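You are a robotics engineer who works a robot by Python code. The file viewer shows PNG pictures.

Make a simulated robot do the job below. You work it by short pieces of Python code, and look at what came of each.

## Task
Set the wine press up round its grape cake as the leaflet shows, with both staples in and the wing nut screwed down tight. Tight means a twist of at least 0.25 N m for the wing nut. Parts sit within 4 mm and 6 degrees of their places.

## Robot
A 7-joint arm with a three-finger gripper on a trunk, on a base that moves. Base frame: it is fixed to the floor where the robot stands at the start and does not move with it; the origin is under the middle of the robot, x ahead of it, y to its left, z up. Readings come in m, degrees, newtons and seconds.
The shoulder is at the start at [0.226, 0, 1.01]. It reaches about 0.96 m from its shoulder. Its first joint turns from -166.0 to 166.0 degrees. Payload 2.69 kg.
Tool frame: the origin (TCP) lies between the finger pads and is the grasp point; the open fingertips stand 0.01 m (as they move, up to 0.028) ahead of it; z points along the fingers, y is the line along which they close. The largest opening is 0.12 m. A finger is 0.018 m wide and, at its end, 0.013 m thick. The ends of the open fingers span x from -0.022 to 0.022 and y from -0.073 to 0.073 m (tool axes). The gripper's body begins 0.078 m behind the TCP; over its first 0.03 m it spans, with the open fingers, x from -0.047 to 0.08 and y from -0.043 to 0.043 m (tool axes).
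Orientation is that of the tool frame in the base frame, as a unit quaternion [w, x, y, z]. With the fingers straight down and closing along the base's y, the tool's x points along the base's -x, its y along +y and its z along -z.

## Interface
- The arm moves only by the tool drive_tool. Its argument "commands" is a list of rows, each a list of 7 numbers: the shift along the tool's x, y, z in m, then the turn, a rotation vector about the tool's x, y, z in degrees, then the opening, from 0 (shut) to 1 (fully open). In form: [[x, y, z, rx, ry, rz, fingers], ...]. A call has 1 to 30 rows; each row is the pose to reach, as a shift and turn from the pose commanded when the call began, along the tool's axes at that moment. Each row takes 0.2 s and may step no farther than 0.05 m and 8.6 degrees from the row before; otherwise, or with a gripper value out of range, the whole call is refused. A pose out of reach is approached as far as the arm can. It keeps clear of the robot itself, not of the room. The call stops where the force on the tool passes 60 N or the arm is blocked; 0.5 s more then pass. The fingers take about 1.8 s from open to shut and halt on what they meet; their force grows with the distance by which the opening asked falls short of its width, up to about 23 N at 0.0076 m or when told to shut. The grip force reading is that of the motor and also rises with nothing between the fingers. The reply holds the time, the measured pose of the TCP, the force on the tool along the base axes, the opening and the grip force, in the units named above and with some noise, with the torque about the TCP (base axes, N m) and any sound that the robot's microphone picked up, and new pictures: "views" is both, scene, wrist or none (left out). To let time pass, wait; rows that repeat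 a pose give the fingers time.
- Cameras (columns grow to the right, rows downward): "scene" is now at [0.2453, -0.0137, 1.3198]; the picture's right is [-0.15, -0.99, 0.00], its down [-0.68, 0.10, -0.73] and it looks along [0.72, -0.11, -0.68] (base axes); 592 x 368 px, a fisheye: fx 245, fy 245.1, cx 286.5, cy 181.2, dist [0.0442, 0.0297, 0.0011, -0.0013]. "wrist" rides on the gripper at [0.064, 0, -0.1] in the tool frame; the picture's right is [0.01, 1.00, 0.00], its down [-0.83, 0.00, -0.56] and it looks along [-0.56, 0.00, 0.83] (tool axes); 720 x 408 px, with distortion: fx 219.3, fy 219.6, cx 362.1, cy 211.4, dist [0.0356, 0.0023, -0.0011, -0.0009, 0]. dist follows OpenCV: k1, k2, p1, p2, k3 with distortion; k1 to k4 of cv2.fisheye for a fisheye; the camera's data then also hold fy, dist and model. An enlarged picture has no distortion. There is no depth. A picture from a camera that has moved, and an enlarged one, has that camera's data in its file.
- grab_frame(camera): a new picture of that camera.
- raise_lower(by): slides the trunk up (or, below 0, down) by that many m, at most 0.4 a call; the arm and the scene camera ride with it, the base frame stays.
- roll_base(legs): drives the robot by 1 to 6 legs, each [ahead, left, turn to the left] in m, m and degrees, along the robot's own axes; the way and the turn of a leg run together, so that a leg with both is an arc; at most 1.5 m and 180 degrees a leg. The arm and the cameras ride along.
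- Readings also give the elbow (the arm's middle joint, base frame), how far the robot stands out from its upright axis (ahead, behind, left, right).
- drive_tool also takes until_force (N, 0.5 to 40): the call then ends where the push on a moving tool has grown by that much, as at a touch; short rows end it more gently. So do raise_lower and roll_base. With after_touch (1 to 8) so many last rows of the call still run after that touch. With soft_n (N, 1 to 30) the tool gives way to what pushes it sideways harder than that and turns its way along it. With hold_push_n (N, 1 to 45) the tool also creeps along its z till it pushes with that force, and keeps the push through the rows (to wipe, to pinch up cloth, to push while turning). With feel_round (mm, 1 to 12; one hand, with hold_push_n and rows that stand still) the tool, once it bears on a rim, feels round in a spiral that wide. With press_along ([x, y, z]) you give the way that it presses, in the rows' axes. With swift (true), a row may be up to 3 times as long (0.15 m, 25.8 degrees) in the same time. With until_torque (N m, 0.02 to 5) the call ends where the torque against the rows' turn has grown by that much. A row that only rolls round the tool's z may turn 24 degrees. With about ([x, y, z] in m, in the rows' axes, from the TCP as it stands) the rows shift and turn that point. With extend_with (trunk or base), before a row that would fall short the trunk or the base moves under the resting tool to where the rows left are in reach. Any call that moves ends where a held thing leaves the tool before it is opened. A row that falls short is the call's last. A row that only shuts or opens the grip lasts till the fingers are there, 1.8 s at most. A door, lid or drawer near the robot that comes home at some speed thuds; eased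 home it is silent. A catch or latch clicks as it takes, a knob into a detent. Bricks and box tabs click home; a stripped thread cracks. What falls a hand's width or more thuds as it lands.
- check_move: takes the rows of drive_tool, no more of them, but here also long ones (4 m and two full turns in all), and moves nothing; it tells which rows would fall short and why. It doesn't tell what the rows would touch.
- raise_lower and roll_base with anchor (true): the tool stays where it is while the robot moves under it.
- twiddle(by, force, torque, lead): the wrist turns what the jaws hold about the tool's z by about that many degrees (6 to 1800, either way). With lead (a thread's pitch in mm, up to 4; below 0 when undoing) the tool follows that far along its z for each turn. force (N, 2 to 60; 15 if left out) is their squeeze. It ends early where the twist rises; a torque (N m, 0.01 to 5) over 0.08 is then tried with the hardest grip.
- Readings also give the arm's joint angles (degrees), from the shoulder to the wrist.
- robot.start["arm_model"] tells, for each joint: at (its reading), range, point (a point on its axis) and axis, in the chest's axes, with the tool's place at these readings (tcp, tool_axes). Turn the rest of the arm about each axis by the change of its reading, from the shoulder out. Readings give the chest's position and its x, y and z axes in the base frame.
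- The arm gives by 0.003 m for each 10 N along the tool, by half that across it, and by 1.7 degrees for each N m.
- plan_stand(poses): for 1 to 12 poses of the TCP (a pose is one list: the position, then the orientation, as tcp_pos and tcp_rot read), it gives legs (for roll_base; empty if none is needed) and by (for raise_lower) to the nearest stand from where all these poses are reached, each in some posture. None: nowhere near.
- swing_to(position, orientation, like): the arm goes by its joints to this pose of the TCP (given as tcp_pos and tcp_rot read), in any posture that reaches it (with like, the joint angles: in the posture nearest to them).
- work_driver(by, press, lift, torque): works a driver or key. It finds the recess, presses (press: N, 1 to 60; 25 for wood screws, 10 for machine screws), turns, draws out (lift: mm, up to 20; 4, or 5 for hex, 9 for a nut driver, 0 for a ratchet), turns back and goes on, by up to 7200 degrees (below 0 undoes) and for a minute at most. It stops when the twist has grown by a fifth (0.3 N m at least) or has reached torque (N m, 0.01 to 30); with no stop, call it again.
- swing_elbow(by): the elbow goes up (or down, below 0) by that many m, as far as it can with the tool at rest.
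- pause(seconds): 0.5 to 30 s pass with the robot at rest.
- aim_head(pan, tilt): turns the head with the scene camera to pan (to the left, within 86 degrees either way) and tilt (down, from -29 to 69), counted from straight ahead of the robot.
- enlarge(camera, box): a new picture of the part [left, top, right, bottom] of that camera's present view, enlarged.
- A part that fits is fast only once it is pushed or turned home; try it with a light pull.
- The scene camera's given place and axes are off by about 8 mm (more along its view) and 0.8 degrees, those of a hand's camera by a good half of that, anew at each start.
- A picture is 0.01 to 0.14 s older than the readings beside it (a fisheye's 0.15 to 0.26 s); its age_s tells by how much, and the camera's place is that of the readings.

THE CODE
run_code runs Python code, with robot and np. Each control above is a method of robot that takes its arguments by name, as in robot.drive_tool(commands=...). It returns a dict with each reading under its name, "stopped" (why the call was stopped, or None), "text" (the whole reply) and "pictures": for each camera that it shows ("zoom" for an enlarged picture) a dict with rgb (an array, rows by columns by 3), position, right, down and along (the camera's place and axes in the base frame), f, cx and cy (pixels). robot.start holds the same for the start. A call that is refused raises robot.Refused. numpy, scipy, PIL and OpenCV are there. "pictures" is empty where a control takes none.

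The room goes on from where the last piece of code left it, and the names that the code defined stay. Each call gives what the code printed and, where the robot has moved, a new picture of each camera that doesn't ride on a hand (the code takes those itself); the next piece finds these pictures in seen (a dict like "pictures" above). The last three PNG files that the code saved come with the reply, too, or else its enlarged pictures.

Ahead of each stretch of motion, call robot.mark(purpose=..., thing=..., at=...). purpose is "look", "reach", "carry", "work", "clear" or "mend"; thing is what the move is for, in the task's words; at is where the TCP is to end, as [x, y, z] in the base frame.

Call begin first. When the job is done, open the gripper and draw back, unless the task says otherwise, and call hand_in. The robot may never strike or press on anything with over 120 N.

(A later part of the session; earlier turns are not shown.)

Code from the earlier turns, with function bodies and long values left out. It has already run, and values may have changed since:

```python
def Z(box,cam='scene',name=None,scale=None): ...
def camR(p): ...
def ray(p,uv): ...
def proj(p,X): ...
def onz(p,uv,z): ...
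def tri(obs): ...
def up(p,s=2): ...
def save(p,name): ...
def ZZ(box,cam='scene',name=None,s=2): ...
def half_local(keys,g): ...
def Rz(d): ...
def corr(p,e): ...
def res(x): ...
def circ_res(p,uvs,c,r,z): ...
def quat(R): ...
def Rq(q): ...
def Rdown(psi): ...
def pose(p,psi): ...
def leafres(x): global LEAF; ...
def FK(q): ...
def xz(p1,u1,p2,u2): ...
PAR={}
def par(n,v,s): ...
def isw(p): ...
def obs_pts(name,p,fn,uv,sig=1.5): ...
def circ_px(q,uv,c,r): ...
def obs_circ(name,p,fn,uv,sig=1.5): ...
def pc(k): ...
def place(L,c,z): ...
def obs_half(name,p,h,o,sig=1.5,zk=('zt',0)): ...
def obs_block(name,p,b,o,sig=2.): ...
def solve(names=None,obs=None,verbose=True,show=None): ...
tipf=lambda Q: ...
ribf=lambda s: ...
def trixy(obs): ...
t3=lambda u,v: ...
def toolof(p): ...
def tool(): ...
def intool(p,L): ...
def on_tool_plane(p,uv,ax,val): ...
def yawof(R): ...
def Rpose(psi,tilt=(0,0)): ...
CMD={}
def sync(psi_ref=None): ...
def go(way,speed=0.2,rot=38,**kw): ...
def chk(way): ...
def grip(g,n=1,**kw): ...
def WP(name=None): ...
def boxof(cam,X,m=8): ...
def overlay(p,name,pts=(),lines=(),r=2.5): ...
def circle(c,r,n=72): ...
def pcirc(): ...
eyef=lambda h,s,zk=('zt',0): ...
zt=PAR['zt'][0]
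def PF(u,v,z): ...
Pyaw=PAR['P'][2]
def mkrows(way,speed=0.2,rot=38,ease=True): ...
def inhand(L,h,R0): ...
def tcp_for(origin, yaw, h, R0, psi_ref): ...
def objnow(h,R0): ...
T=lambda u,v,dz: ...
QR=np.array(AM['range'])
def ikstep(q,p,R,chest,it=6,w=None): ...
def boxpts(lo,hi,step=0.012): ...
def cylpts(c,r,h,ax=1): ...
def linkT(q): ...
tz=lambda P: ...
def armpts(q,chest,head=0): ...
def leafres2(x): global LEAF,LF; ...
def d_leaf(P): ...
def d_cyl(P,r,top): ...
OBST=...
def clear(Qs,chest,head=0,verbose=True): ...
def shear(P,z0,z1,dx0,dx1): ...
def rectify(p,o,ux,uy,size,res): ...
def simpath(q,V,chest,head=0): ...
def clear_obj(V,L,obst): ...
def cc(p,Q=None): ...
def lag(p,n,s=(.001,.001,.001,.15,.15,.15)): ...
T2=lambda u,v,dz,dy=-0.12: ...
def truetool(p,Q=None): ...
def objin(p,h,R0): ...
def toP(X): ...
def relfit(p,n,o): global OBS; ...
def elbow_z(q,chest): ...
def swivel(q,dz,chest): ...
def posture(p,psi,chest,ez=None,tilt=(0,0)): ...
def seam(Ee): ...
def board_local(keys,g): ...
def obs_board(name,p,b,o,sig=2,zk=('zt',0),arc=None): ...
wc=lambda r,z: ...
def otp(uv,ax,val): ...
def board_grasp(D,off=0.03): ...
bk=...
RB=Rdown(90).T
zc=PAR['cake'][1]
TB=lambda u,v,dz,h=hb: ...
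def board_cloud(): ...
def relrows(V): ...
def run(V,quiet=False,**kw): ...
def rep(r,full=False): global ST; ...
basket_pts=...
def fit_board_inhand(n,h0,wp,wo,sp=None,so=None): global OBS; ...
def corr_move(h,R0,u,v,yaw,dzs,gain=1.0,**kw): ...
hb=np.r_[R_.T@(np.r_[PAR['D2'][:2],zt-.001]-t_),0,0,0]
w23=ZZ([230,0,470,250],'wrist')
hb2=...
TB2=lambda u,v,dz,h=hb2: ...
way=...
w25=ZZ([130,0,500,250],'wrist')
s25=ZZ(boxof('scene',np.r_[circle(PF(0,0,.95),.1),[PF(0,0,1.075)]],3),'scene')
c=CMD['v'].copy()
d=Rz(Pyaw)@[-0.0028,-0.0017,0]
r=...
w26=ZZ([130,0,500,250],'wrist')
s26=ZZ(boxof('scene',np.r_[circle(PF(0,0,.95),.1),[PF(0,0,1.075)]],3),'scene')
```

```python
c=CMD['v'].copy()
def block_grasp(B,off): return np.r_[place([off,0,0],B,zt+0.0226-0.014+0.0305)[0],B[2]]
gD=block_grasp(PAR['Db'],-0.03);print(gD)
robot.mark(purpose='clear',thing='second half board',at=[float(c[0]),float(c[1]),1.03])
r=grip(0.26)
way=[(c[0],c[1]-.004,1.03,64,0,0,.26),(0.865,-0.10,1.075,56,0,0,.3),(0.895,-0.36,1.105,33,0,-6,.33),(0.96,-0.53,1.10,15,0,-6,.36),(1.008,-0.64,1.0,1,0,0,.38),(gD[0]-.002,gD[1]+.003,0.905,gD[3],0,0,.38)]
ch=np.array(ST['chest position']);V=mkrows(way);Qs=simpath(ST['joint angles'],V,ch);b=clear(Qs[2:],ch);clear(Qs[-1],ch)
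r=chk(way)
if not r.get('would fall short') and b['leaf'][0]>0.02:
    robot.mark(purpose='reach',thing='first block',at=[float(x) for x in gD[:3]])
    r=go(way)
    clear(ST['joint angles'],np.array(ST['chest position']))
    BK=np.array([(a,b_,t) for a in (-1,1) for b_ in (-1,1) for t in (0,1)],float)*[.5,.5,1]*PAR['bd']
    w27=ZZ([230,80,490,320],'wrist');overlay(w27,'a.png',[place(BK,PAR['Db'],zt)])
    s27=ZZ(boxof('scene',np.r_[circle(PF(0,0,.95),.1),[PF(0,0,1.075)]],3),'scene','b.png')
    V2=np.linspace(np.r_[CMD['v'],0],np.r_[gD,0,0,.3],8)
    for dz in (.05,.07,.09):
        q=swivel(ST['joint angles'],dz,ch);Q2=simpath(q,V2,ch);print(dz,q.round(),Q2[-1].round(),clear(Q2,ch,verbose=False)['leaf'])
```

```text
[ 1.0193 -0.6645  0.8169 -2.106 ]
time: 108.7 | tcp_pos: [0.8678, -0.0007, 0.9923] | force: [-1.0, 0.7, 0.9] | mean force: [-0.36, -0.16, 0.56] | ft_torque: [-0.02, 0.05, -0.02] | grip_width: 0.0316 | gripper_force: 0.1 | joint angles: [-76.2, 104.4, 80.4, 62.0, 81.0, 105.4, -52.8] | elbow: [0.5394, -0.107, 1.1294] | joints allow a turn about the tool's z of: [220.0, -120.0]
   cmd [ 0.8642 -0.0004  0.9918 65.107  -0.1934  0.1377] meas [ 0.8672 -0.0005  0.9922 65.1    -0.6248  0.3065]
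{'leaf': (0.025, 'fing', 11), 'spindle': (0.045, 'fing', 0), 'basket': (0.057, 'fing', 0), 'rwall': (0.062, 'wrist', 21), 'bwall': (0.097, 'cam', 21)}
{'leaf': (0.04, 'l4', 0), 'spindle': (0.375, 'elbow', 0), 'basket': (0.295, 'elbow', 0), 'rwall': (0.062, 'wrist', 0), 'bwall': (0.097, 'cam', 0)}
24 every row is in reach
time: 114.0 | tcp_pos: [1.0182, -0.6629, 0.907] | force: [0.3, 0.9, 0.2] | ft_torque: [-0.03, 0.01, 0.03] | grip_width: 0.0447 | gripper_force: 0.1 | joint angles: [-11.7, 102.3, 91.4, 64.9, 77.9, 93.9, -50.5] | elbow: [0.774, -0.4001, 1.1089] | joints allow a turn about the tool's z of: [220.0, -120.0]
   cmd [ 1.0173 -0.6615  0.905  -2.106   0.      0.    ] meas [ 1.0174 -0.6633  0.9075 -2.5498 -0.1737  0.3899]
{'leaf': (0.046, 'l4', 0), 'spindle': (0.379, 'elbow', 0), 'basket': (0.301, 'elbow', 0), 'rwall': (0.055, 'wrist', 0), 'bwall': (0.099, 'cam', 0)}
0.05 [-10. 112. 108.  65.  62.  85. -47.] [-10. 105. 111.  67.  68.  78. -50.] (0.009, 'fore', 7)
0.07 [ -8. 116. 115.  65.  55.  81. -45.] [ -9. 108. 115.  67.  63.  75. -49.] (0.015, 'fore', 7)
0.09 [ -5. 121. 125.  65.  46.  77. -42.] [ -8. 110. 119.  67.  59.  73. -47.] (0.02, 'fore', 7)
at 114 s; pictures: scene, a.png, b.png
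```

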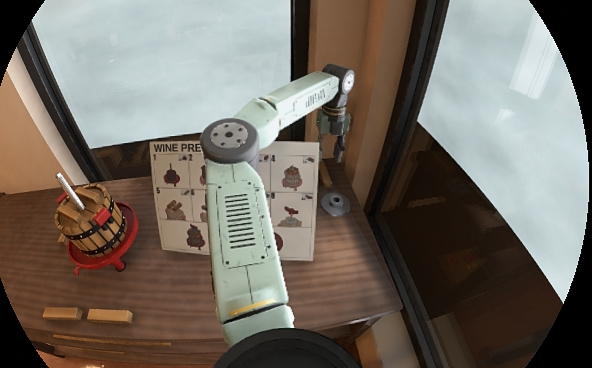

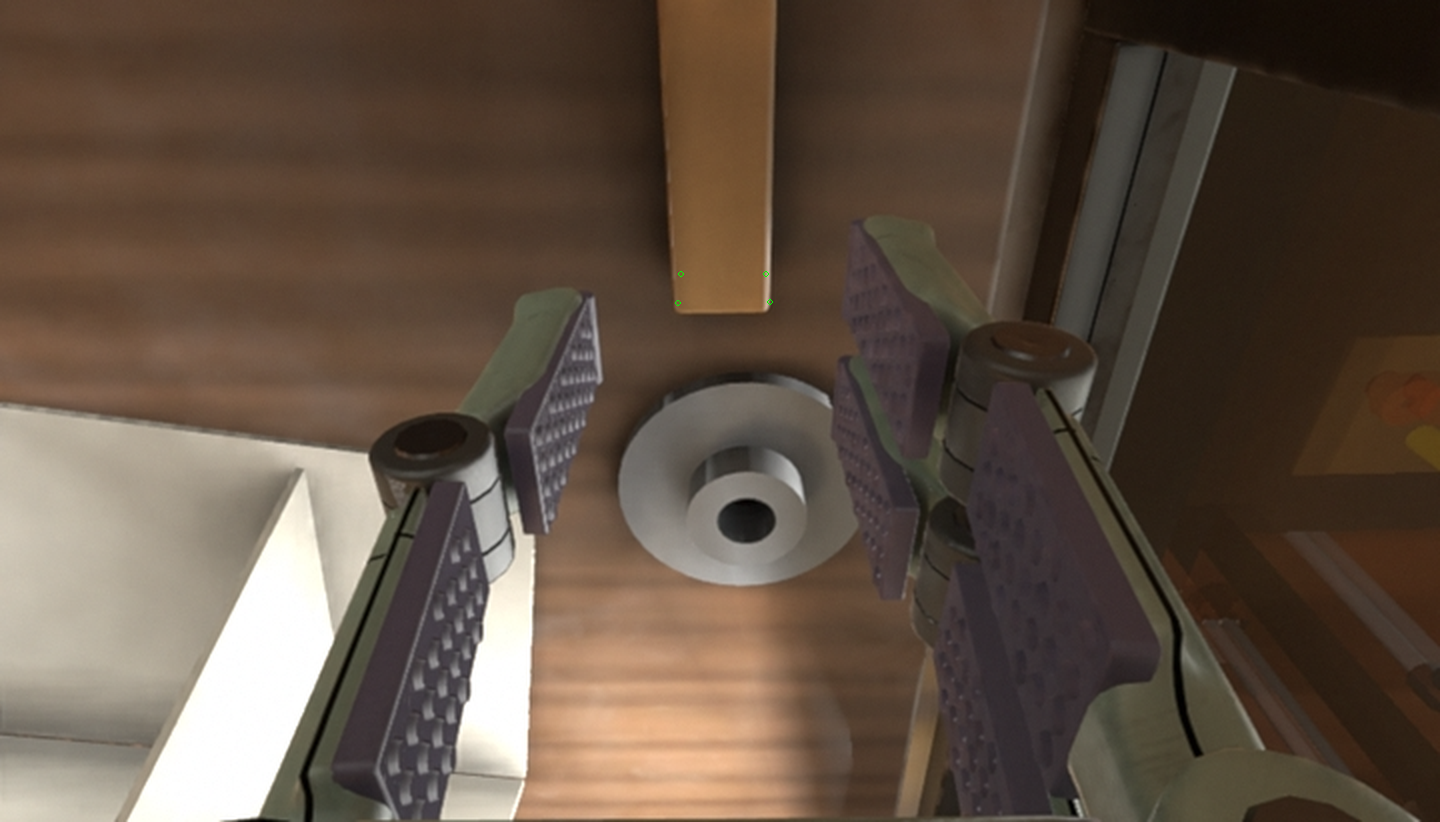

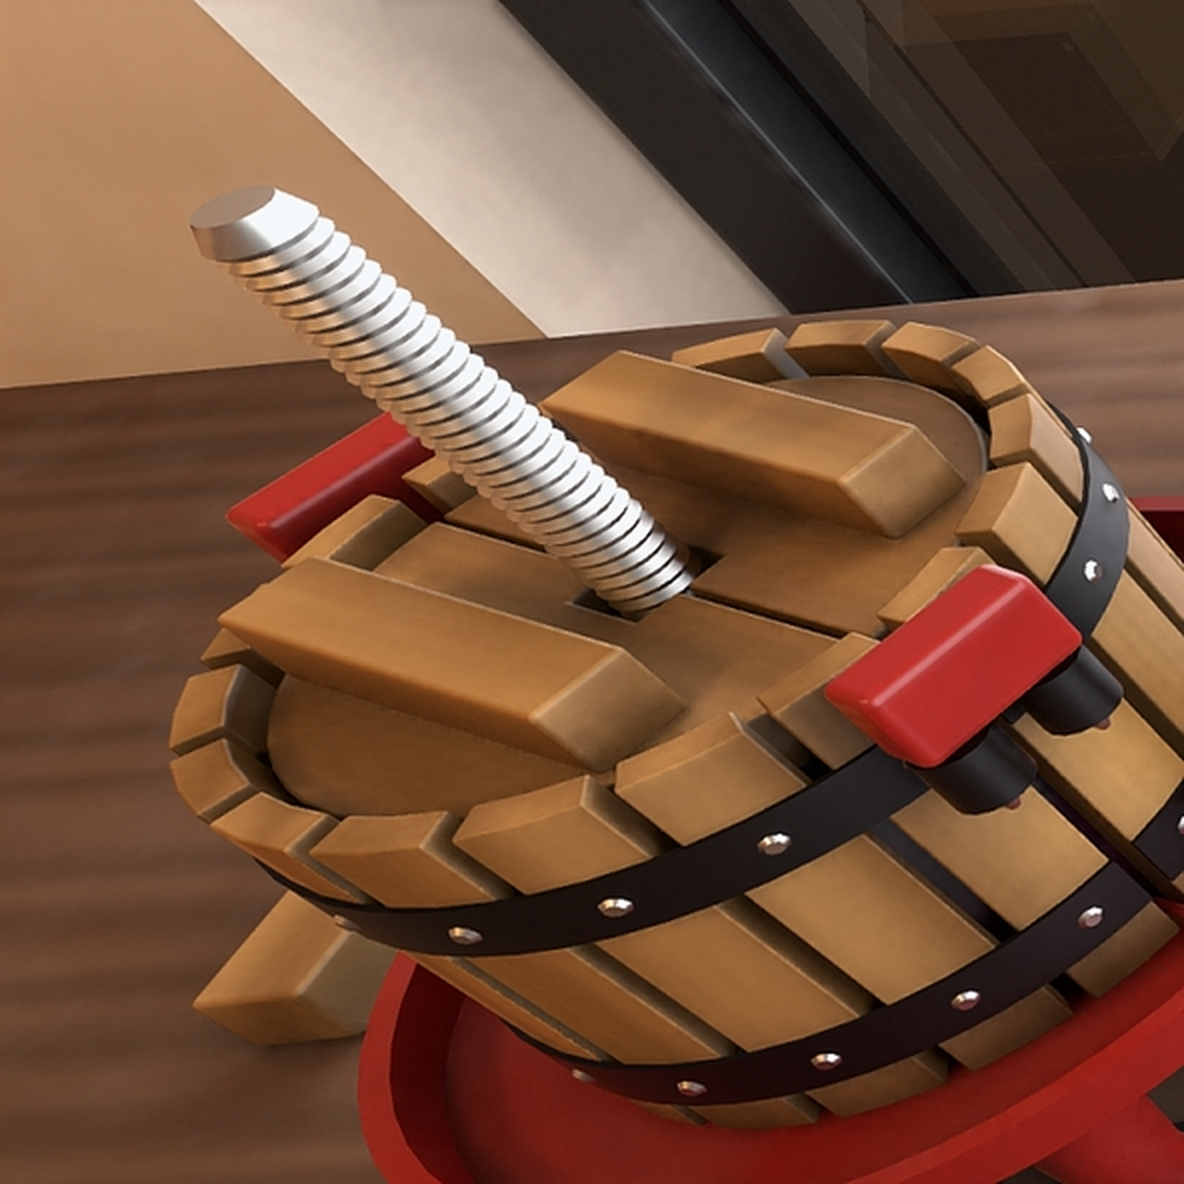

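```python
import inspect, time
chest=np.array(ST['chest position']);q0=np.array(ST['joint angles']);print(chest,q0,ST['elbow'],QR.tolist())
print(OBST.keys())
for off in (-0.03,0,0.03):
  g=block_grasp(PAR['Db'],off)
  for sw in (0.07,0.10,0.13):
    q1=swivel(q0,sw,chest)
    V=mkrows([list(g)+[0,0,.38]])
    Q=simpath(q1,V,chest)
    print(off,sw,np.round(q1),np.round(Q[-1]),np.round(elbow_z(Q[-1],chest),3));clear(Q,chest)
```

```text
[ 0.3219 -0.4369  1.0347] [-11.7 102.3  91.4  64.9  77.9  93.9 -50.5] [0.774, -0.4001, 1.1089] [[-164.0, 164.0], [-66.0, 124.0], [-147.0, 147.0], [2.0, 147.0], [-164.0, 164.0], [-115.0, 115.0], [-172.0, 172.0]]
dict_keys(['leaf', 'spindle', 'basket', 'rwall', 'bwall'])
-0.03 0.07 [ -8. 116. 115.  65.  55.  81. -45.] [ -9. 109. 117.  67.  61.  74. -48.] [ 0.769 -0.417  1.135]
{'leaf': (0.017, 'fore', 4), 'spindle': (0.383, 'elbow', 4), 'basket': (0.321, 'elbow', 4), 'rwall': (0.058, 'wrist', 4), 'bwall': (0.095, 'cam', 4)}
-0.03 0.1 [ -3. 123. 130.  65.  41.  75. -39.] [ -5. 113. 127.  67.  52.  69. -44.] [ 0.762 -0.433  1.158]
{'leaf': (0.028, 'fore', 4), 'spindle': (0.403, 'elbow', 4), 'basket': (0.351, 'elbow', 4), 'rwall': (0.058, 'wrist', 4), 'bwall': (0.095, 'cam', 4)}
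-0.03 0.13 [ -2. 124. 133.  65.  39.  74. -38.] [ -5. 114. 129.  67.  50.  69. -44.] [ 0.76  -0.437  1.162]
{'leaf': (0.029, 'fore', 4), 'spindle': (0.408, 'elbow', 4), 'basket': (0.357, 'elbow', 4), 'rwall': (0.057, 'wrist', 4), 'bwall': (0.095, 'cam', 4)}
0 0.07 [ -8. 116. 115.  65.  55.  81. -45.] [ -5. 106. 118.  56.  60.  77. -42.] [ 0.774 -0.44   1.118]
{'leaf': (0.017, 'fore', 4), 'spindle': (0.393, 'elbow', 0), 'basket': (0.334, 'elbow', 2), 'rwall': (0.056, 'wrist', 3), 'bwall': (0.065, 'cam', 4)}
0 0.1 [ -3. 123. 130.  65.  41.  75. -39.] [ -1. 110. 129.  56.  49.  72. -39.] [ 0.768 -0.456  1.139]
{'leaf': (0.029, 'fore', 4), 'spindle': (0.42, 'elbow', 2), 'basket': (0.361, 'elbow', 4), 'rwall': (0.056, 'wrist', 3), 'bwall': (0.065, 'cam', 4)}
0 0.13 [ -2. 124. 133.  65.  39.  74. -38.] [ -1. 111. 131.  56.  48.  72. -38.] [ 0.767 -0.459  1.142]
{'leaf': (0.031, 'fore', 4), 'spindle': (0.424, 'elbow', 2), 'basket': (0.366, 'elbow', 4), 'rwall': (0.056, 'wrist', 3), 'bwall': (0.065, 'cam', 4)}
0.03 0.07 [ -8. 116. 115.  65.  55.  81. -45.] [  1. 102. 119.  43.  60.  80. -35.] [ 0.777 -0.473  1.094]
{'leaf': (0.009, 'fore', 4), 'spindle': (0.396, 'elbow', 0), 'basket': (0.343, 'elbow', 1), 'rwall': (0.055, 'wrist', 4), 'bwall': (0.035, 'cam', 4)}
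0.03 0.1 [ -3. 123. 130.  65.  41.  75. -39.] [  3. 106. 131.  43.  48.  77. -33.] [ 0.772 -0.485  1.111]
{'leaf': (0.021, 'l4', 4), 'spindle': (0.426, 'elbow', 0), 'basket': (0.373, 'elbow', 2), 'rwall': (0.055, 'wrist', 3), 'bwall': (0.035, 'cam', 4)}
0.03 0.13 [ -2. 124. 133.  65.  39.  74. -38.] [  4. 106. 132.  43.  47.  77. -33.] [ 0.772 -0.486  1.112]
{'leaf': (0.022, 'l4', 4), 'spindle': (0.431, 'elbow', 1), 'basket': (0.377, 'elbow', 2), 'rwall': (0.055, 'wrist', 3), 'bwall': (0.035, 'cam', 4)}
at 114 s; pictures: none, as the robot has not moved
```

```python
p=up(robot.grab_frame(camera='scene')['pictures']['scene']);save(p,'s40.png');w=WP('w40.png')
```

```text
at 114 s; pictures: s40.png, w40.png
```

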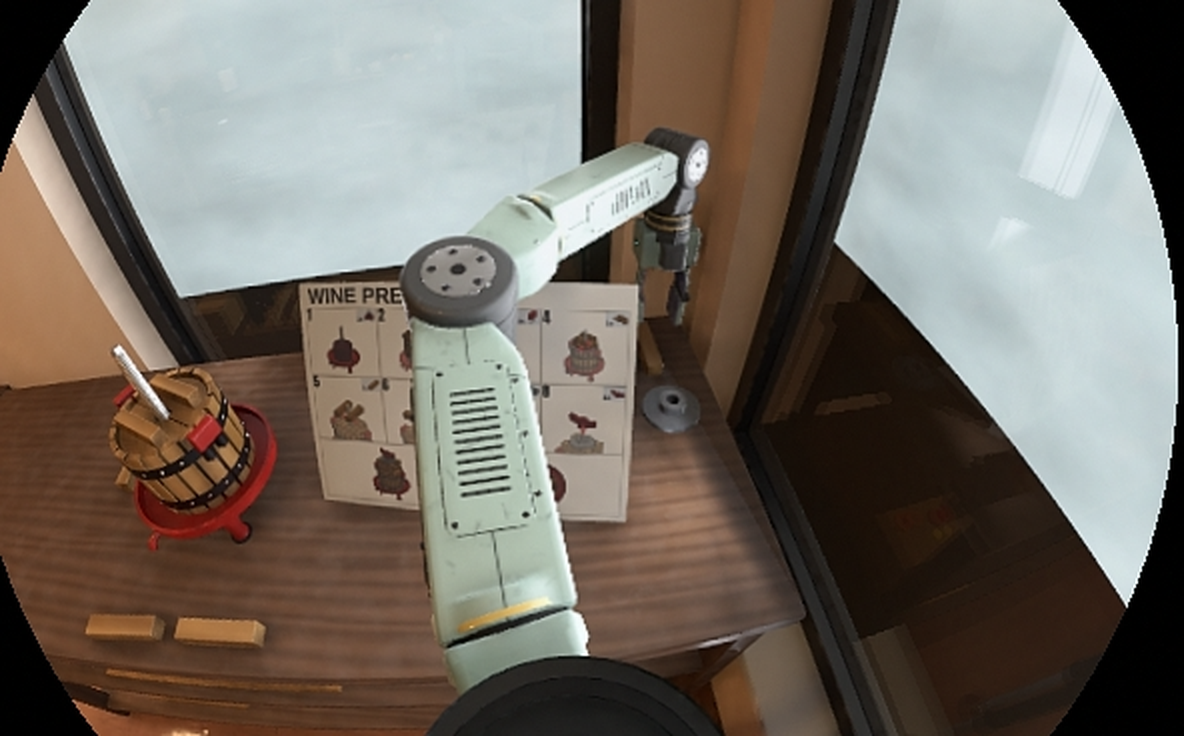

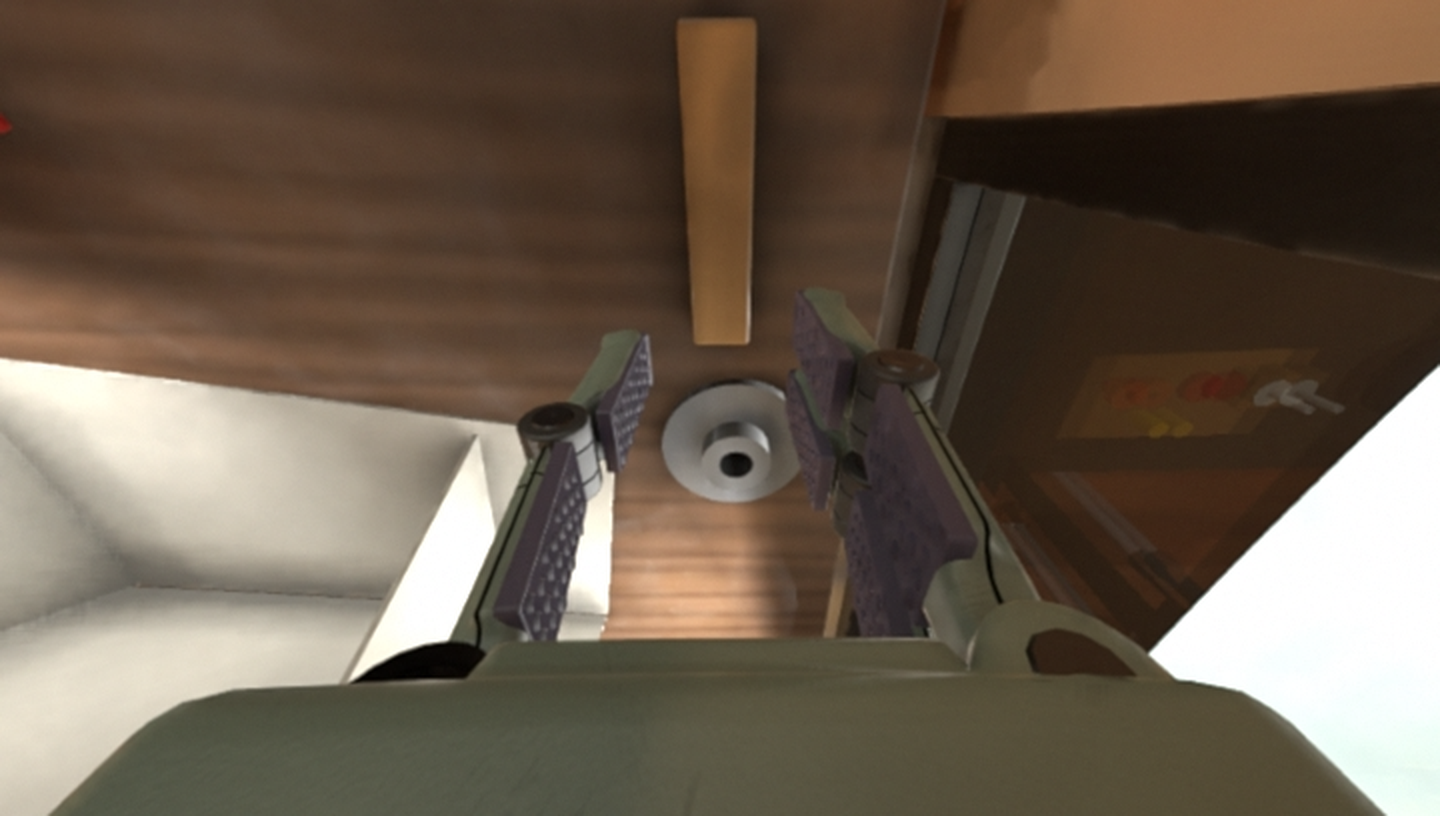

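```python
robot.mark(purpose='reach',thing='first lower block',at=[1.018,-0.6645,0.817])
r=robot.swing_elbow(by=0.10);rep(r,True);print(sync())
chest=np.array(ST['chest position']);q0=np.array(ST['joint angles'])
V=mkrows([[1.018,-0.663,0.8169,-2.1,0,0,.38]]);Q=simpath(q0,V,chest);print(np.round(Q));clear(Q,chest)
```

```text
time: 115.3
tcp_pos: [1.0169, -0.6635, 0.9082]
tcp_rot: [0.003, 1.0, -0.022, -0.002]
force: [0.1, -0.6, -0.4]
ft_torque: [0.01, -0.02, 0.0]
grip_width: 0.0447
gripper_force: 0.1
joint angles: [-5.3, 120.6, 124.5, 64.8, 46.4, 76.9, -41.5]
elbow: [0.7439, -0.4304, 1.2013]
trunk travel left (down, up): [-0.612, 0.001]
robot x, y, heading: [0.1997, -0.4393, 0.3]
stands out: [0.906, 0.306, 0.306, 0.306]
chest position: [0.3218, -0.437, 1.0342]
chest axes: [[1.0, 0.0092, 0.0002], [-0.0092, 1.0, 0.0002], [-0.0002, -0.0002, 1.0]]
head pan, tilt: [-8.7, 43.2]
[ 1.0182 -0.6653  0.9079 -2.5529 -0.3095  0.271 ]
[[ -7. 119. 123.  66.  49.  76. -43.]
 [ -7. 116. 123.  67.  51.  74. -44.]
 [ -7. 114. 123.  67.  53.  72. -45.]
 [ -7. 112. 123.  67.  55.  71. -46.]
 [ -7. 112. 123.  68.  56.  71. -46.]]
{'leaf': (0.024, 'fore', 4), 'spindle': (0.392, 'elbow', 4), 'basket': (0.337, 'elbow', 4), 'rwall': (0.059, 'wrist', 2), 'bwall': (0.096, 'cam', 2)}
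at 115 s; pictures: scene
```

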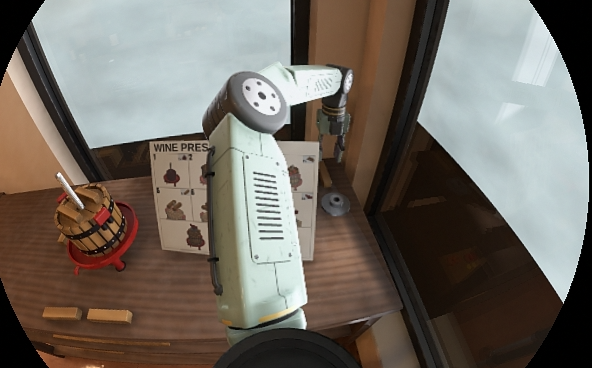

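```python
V=mkrows([[1.0175,-0.6627,0.8155,-1.9,0,0,.38]],speed=0.1)
print(np.round(V,4))
r=run(V[:3])
chest=np.array(ST['chest position']);q0=np.array(ST['joint angles'])
Q=simpath(q0,V[3:],chest);print(np.round(Q[-1]));b=clear(Q,chest)
if b['leaf'][0]>0.014:
    r=run(V[3:]);clear(np.array(ST['joint angles']),np.array(ST['chest position']))
w41=WP('w41.png')
```

```text
[[ 1.0173 -0.6616  0.896  -2.0854  0.      0.      0.38  ]
 [ 1.0174 -0.6618  0.8781 -2.0442  0.      0.      0.38  ]
 [ 1.0174 -0.6621  0.8602 -2.003   0.      0.      0.38  ]
 [ 1.0174 -0.6623  0.8423 -1.9618  0.      0.      0.38  ]
 [ 1.0175 -0.6625  0.828  -1.9288  0.      0.      0.38  ]
 [ 1.0175 -0.6627  0.8191 -1.9082  0.      0.      0.38  ]
 [ 1.0175 -0.6627  0.8155 -1.9     0.      0.      0.38  ]]
time: 116.3 | tcp_pos: [1.0156, -0.6634, 0.8614] | force: [0.3, 0.3, 0.3] | ft_torque: [0.01, 0.0, -0.01] | grip_width: 0.0447 | gripper_force: 0.1 | joint angles: [-8.0, 113.7, 118.1, 67.0, 55.9, 76.1, -45.7] | elbow: [0.7608, -0.4139, 1.1654] | joints allow a turn about the tool's z of: [220.0, -130.0]
   cmd [ 1.0174 -0.6621  0.8602 -2.003   0.      0.    ] meas [ 1.0191 -0.6645  0.8614 -2.4897 -0.3442  0.3915]
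[ -8. 110. 119.  68.  60.  73. -48.]
{'leaf': (0.018, 'fore', 3), 'spindle': (0.383, 'elbow', 3), 'basket': (0.324, 'elbow', 3), 'rwall': (0.06, 'wrist', 3), 'bwall': (0.097, 'cam', 3)}
time: 117.5 | tcp_pos: [1.017, -0.6652, 0.817] | force: [-0.3, 0.7, 0.4] | ft_torque: [0.03, 0.01, -0.01] | grip_width: 0.0447 | gripper_force: 0.1 | joint angles: [-8.5, 108.8, 116.8, 68.0, 61.2, 73.9, -48.2] | elbow: [0.7681, -0.414, 1.1353] | joints allow a turn about the tool's z of: [220.0, -130.0]
   cmd [ 1.0175 -0.6627  0.8155 -1.9     0.      0.    ] meas [ 1.0186 -0.6651  0.8164 -2.0599 -0.2431  0.2645]
{'leaf': (0.018, 'fore', 0), 'spindle': (0.383, 'elbow', 0), 'basket': (0.322, 'elbow', 0), 'rwall': (0.052, 'wrist', 0), 'bwall': (0.098, 'cam', 0)}
at 117 s; pictures: scene, w41.png
```

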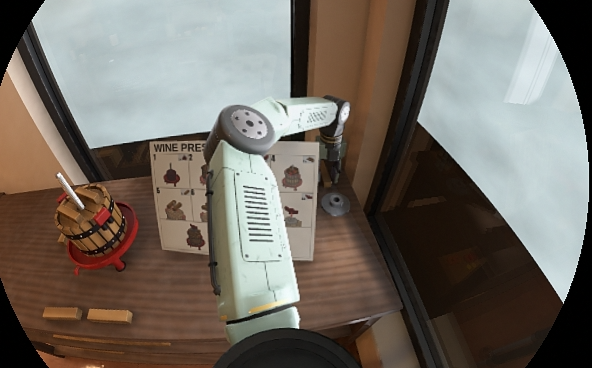

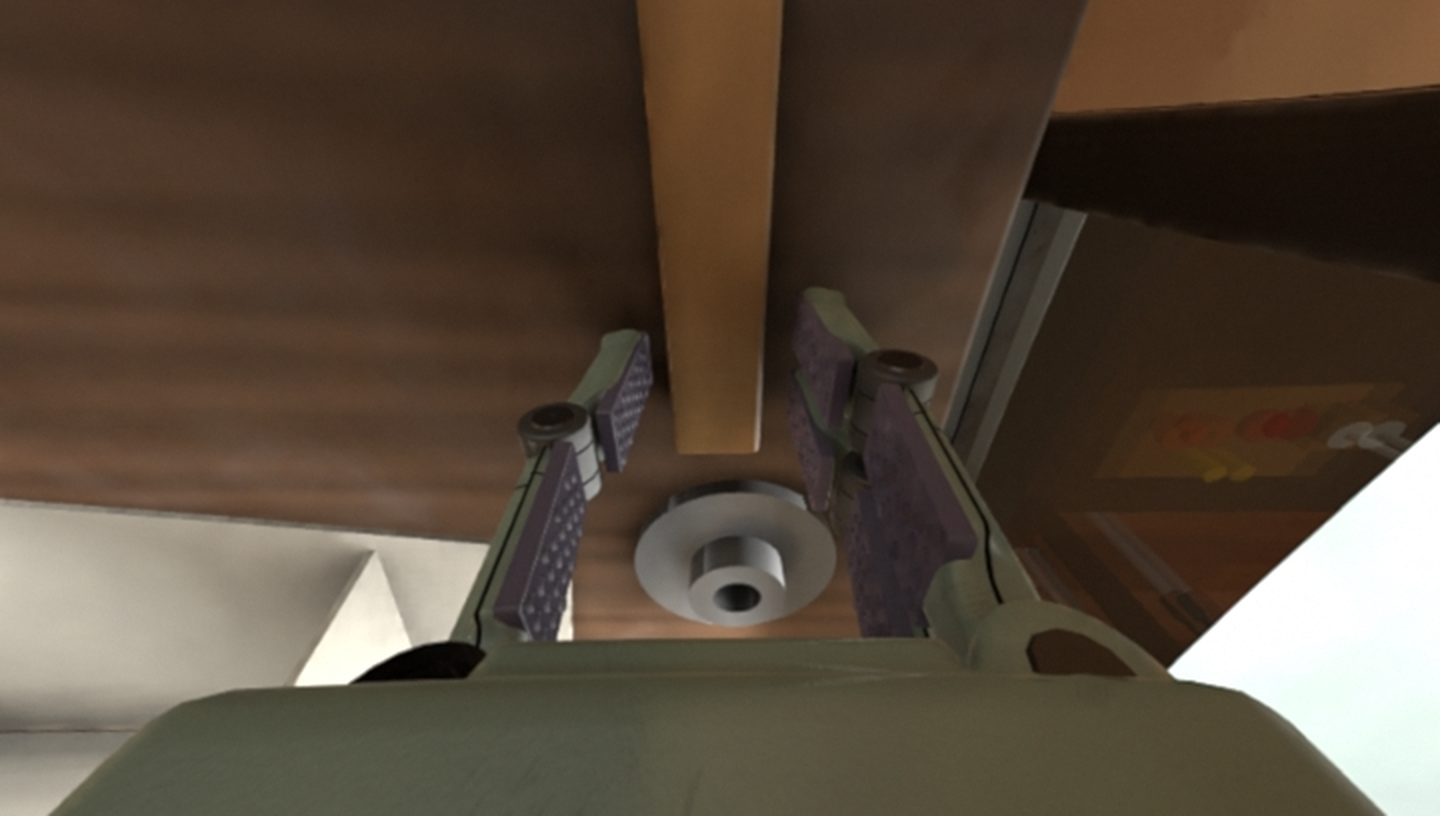

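```python
w41w=ZZ([300,225,435,325],'wrist')
c=CMD['v']
r=run([[c[0],c[1]+0.0015,c[2],c[3],0,0,0.3],[c[0],c[1]+0.0015,c[2],c[3],0,0,0.0]])
w42=WP('w42.png');z42=ZZ([290,120,430,250],'wrist','z42.png')
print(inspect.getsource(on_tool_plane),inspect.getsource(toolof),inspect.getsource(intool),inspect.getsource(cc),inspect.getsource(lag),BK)
```

```text
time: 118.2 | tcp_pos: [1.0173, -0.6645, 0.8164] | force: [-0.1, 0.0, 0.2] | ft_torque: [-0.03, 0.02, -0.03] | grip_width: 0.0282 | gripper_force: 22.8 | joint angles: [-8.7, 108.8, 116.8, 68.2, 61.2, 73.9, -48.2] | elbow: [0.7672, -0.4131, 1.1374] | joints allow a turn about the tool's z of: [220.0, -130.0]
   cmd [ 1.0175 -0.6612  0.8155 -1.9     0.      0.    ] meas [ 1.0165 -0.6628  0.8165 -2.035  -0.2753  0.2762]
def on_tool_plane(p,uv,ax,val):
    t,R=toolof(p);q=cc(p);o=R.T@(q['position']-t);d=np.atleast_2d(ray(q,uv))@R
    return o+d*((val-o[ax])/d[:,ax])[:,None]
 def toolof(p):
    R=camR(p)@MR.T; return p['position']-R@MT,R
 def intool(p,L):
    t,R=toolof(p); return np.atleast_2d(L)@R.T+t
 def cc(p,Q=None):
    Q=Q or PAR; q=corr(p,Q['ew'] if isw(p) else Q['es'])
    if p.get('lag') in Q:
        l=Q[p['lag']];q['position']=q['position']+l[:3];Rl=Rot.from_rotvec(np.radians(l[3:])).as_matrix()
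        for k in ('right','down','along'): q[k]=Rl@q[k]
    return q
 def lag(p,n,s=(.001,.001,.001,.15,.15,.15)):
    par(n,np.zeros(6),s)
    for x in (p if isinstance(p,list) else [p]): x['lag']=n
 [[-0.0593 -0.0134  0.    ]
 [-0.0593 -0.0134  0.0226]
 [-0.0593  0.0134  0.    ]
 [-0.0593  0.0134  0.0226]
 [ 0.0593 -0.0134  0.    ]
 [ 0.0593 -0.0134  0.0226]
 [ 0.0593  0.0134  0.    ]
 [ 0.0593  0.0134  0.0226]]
at 118 s; pictures: scene, w42.png, z42.png
```

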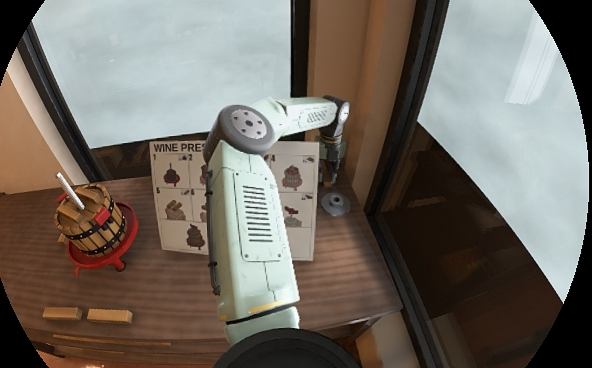

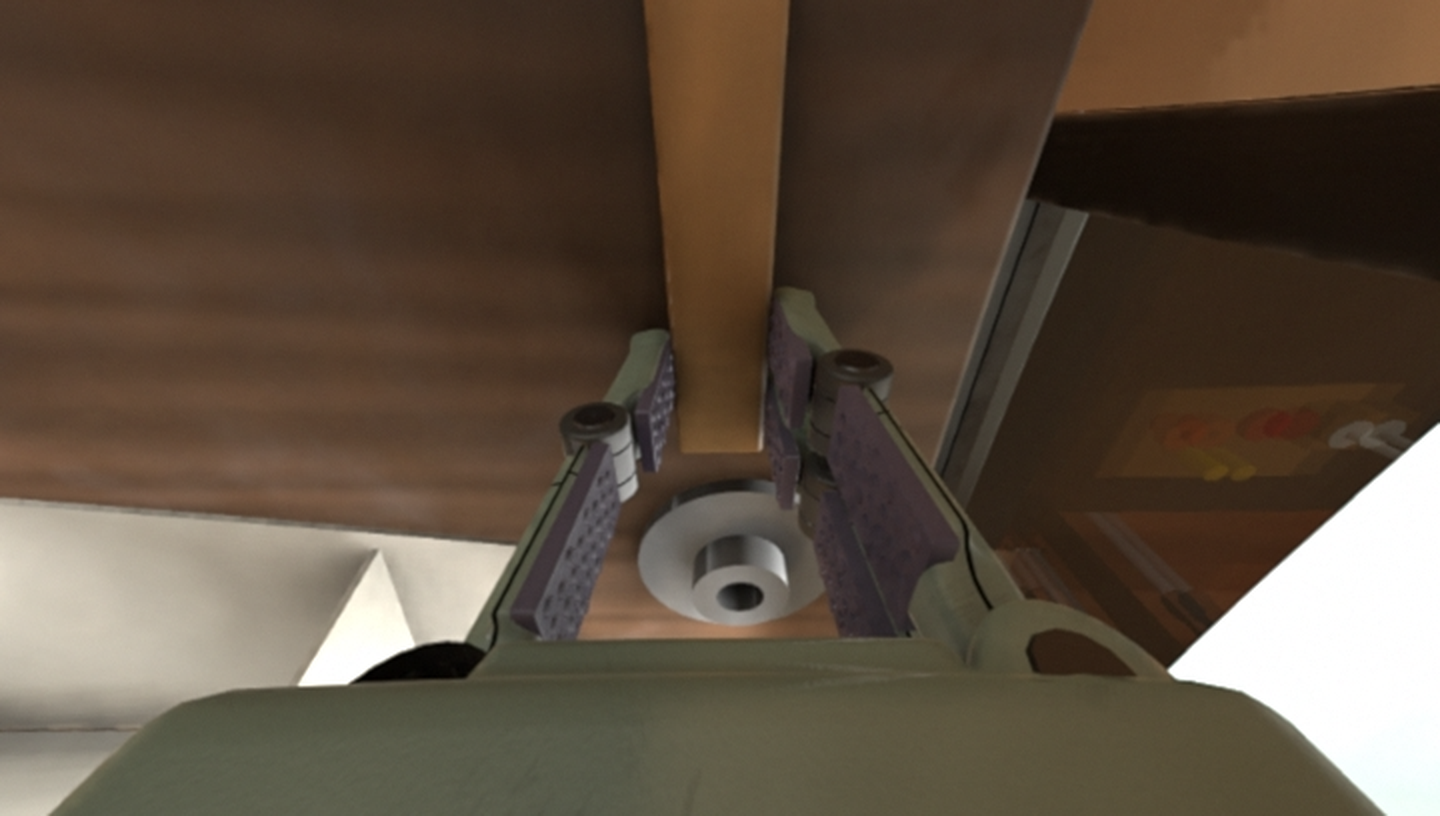

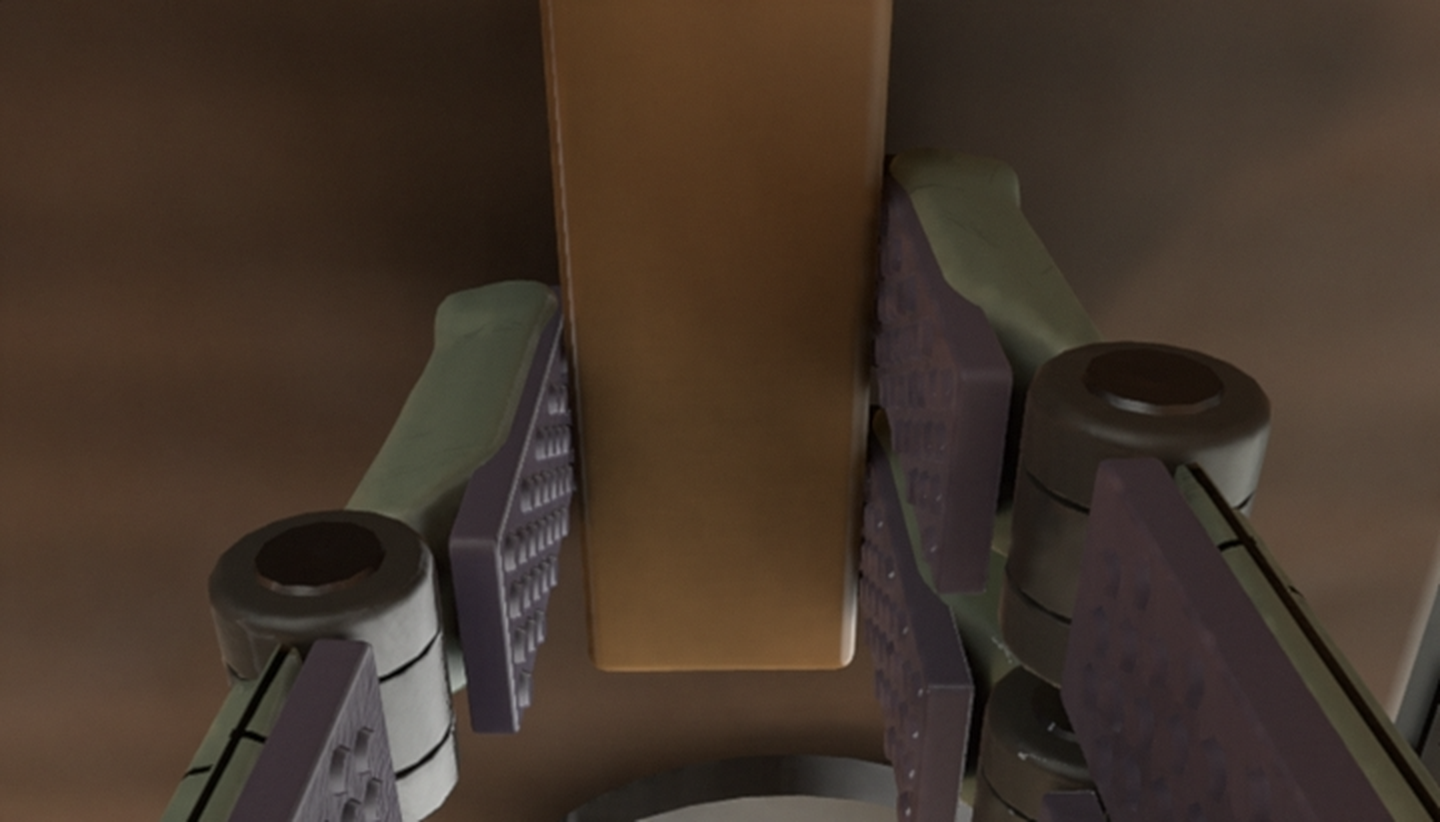

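```python
for zz in (0.014,0.016,0.018):
    print(zz,np.round(on_tool_plane(z42,[(540,0),(893,0),(590,660),(855,660),(720,669)],2,zz),4).tolist())
    print(zz,np.round(on_tool_plane(w42,[(643,0),(790,0)],2,zz),4).tolist())
for zz in (0.0226,0.024):
    print(np.round(onz(cc(w40),[(677,22),(757,22),(717,18),(694,342),(750,342),(722,344.5)],zt+zz),4).tolist())
print(tool())
```

```text
0.014 [[0.0377, -0.0145, 0.014], [0.0378, 0.0128, 0.014], [-0.026, -0.0139, 0.014], [-0.026, 0.0133, 0.014], [-0.0271, -0.0006, 0.014]]
0.014 [[0.079, -0.015, 0.014], [0.0792, 0.0126, 0.014]]
0.016 [[0.0373, -0.0147, 0.016], [0.0374, 0.013, 0.016], [-0.0275, -0.0141, 0.016], [-0.0275, 0.0135, 0.016], [-0.0287, -0.0006, 0.016]]
0.016 [[0.0793, -0.0152, 0.016], [0.0796, 0.0128, 0.016]]
0.018 [[0.0369, -0.0149, 0.018], [0.037, 0.0133, 0.018], [-0.029, -0.0143, 0.018], [-0.029, 0.0138, 0.018], [-0.0302, -0.0006, 0.018]]
0.018 [[0.0796, -0.0155, 0.018], [0.0799, 0.013, 0.018]]
Traceback (most recent call last):
  File "code83", line 5, in <module>
    print(np.round(onz(cc(w40),[(677,22),(757,22),(717,18),(694,342),(750,342),(722,344.5)],zt+zz),4).tolist())
                          ^^^
NameError: name 'w40' is not defined
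at 118 s; pictures: none, as the robot has not moved
```

```python
w40=w
for zz in (0.0226,0.024):
    print(np.round(onz(cc(w40),[(677,22),(757,22),(717,18),(694,342),(750,342),(722,344.5)],zt+zz),4).tolist())
print(tool())
R0b=Rdown(0).T
hD=np.array([-0.0287+0.060,-0.0008,0.016+0.0226,0,0,-0.5])
print(objnow(hD,R0b))
tD=tcp_for(PF(0,-0.0308,0.9756),-25.3,hD,R0b,-25);print(tD)
c=CMD['v']
wayD=[[c[0],c[1],0.93,-2,0,0,0],[1.02,-0.62,1.06,-8,0,-6,0],[1.0,-0.49,1.13,-14,0,-12,0],[0.92,-0.33,1.135,-20,0,-12,0],[0.85,-0.15,1.115,-24,0,-7,0],[tD[0]-0.004,tD[1]-0.045,1.065,tD[3],0,0,0],[tD[0]-0.001,tD[1]-0.003,tD[2]+0.016,tD[3],0,0,0]]
V=mkrows(wayD);chest=np.array(ST['chest position']);q0=np.array(ST['joint angles'])
Q=simpath(q0,V,chest);print(len(V));print(np.round(Q[::2]));clear(Q,chest)
gb=np.array([[x,y,z] for x in np.linspace(-.06,.06,13) for y in (-.014,.014) for z in (0,.023)])
clear_obj(V,inhand(gb,hD,R0b),OBST);r=chk(wayD)
```

```text
[[1.1062, -0.6523, 0.8004], [1.1052, -0.6799, 0.8004], [1.1067, -0.6661, 0.8004], [0.9888, -0.6485, 0.8004], [0.9875, -0.6768, 0.8004], [0.9868, -0.6626, 0.8004]]
[[1.106, -0.6524, 0.8018], [1.1051, -0.6798, 0.8018], [1.1066, -0.6661, 0.8018], [0.9894, -0.6486, 0.8018], [0.9882, -0.6768, 0.8018], [0.9874, -0.6626, 0.8018]]
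(array([ 1.0165, -0.6628,  0.8165]), array([[ 0.9994, -0.0355, -0.0048],
       [-0.0355, -0.9994, -0.0048],
       [-0.0046,  0.005 , -1.    ]]))
(array([ 0.4801, -0.5501,  0.7778]), np.float64(23.76680450588381), array([0.132 , 0.3669]))
[  0.807    0.0242   1.0142 -25.8      0.       0.    ]
27
[[-10. 110. 116.  68.  61.  75. -48.]
 [-10. 114. 110.  65.  59.  83. -47.]
 [-12. 118. 103.  62.  61.  91. -44.]
 [-17. 120.  94.  62.  66.  96. -38.]
 [-27. 120.  83.  67.  71. 100. -34.]
 [-37. 118.  74.  73.  75. 103. -28.]
 [-49. 116.  67.  81.  74. 105. -23.]
 [-61. 114.  63.  87.  72. 106. -16.]
 [-71. 113.  62.  89.  71. 106.  -6.]
 [-78. 113.  64.  87.  69. 107.   5.]
 [-84. 113.  67.  82.  69. 108.  17.]
 [-87. 113.  74.  77.  70. 109.  29.]
 [-87. 112.  80.  70.  72. 106.  39.]
 [-86. 111.  83.  67.  73. 104.  42.]]
{'leaf': (0.031, 'fore', 0), 'spindle': (0.0, 'fing', 25), 'basket': (0.025, 'fing', 26), 'rwall': (0.061, 'wrist', 0), 'bwall': (0.097, 'cam', 3)}
{'leaf': (0.0452, 13), 'spindle': (0.0109, 25), 'basket': (0.0166, 25), 'rwall': (0.098, 2), 'bwall': (0.084, 6)}
27 every row is in reach
at 118 s; pictures: scene
```

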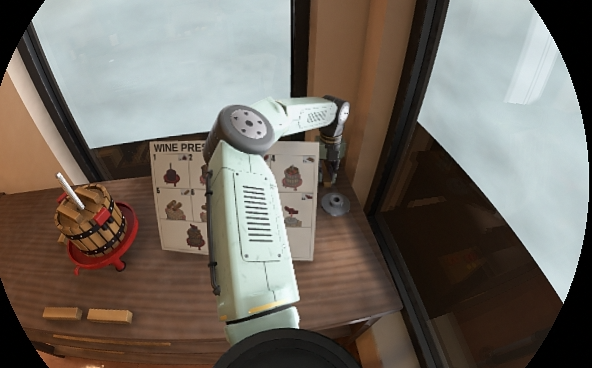

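```python
wayD=[[c[0],c[1],0.93,-2,0,0,0],[1.02,-0.62,1.06,-8,0,-6,0],[1.0,-0.49,1.13,-14,0,-12,0],[0.915,-0.33,1.135,-20,0,-12,0],[0.825,-0.16,1.11,-24,0,-7,0],[tD[0]-0.016,tD[1]-0.042,1.062,tD[3],0,0,0],[tD[0]-0.001,tD[1]-0.002,tD[2]+0.015,tD[3],0,0,0]]
V=mkrows(wayD);Q=simpath(q0,V,chest);b=clear(Q,chest);clear_obj(V,inhand(gb,hD,R0b),OBST)
assert b['leaf'][0]>0.018
robot.mark(purpose='carry',thing='first lower block',at=[float(x) for x in tD[:3]])
r=run(V)
print(objnow(hD,R0b))
w43=WP('w43.png');z43=ZZ([230,0,490,300],'wrist','z43.png')
s43=ZZ(boxof(seen['scene'] if False else robot.grab_frame(camera='scene')['pictures']['scene'],PF(0,0,0.99),0.1),'scene','s43.png') if False else None
```

```text
{'leaf': (0.031, 'fore', 0), 'spindle': (0.0, 'fing', 26), 'basket': (0.024, 'fing', 26), 'rwall': (0.061, 'wrist', 0), 'bwall': (0.097, 'cam', 2)}
{'leaf': (0.045, 12), 'spindle': (0.01, 25), 'basket': (0.0156, 25), 'rwall': (0.098, 2), 'bwall': (0.084, 6)}
time: 124.0 | tcp_pos: [0.8078, 0.0223, 1.0294] | force: [-0.1, 1.2, -0.4] | ft_torque: [0.05, 0.01, 0.03] | grip_width: 0.0279 | gripper_force: 23.2 | joint angles: [-84.1, 107.3, 77.8, 65.8, 78.7, 108.2, 41.3] | elbow: [0.4908, -0.1021, 1.1496] | joints allow a turn about the tool's z of: [130.0, -150.0]
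   cmd [  0.806    0.0222   1.0292 -25.8      0.       0.    ] meas [  0.8082   0.0225   1.0301 -26.007   -0.0024   0.4379]
(array([ 0.0016, -0.0321,  0.9913]), np.float64(-0.20514038305945803), array([0.3948, 0.1893]))
at 124 s; pictures: scene, w43.png, z43.png
```

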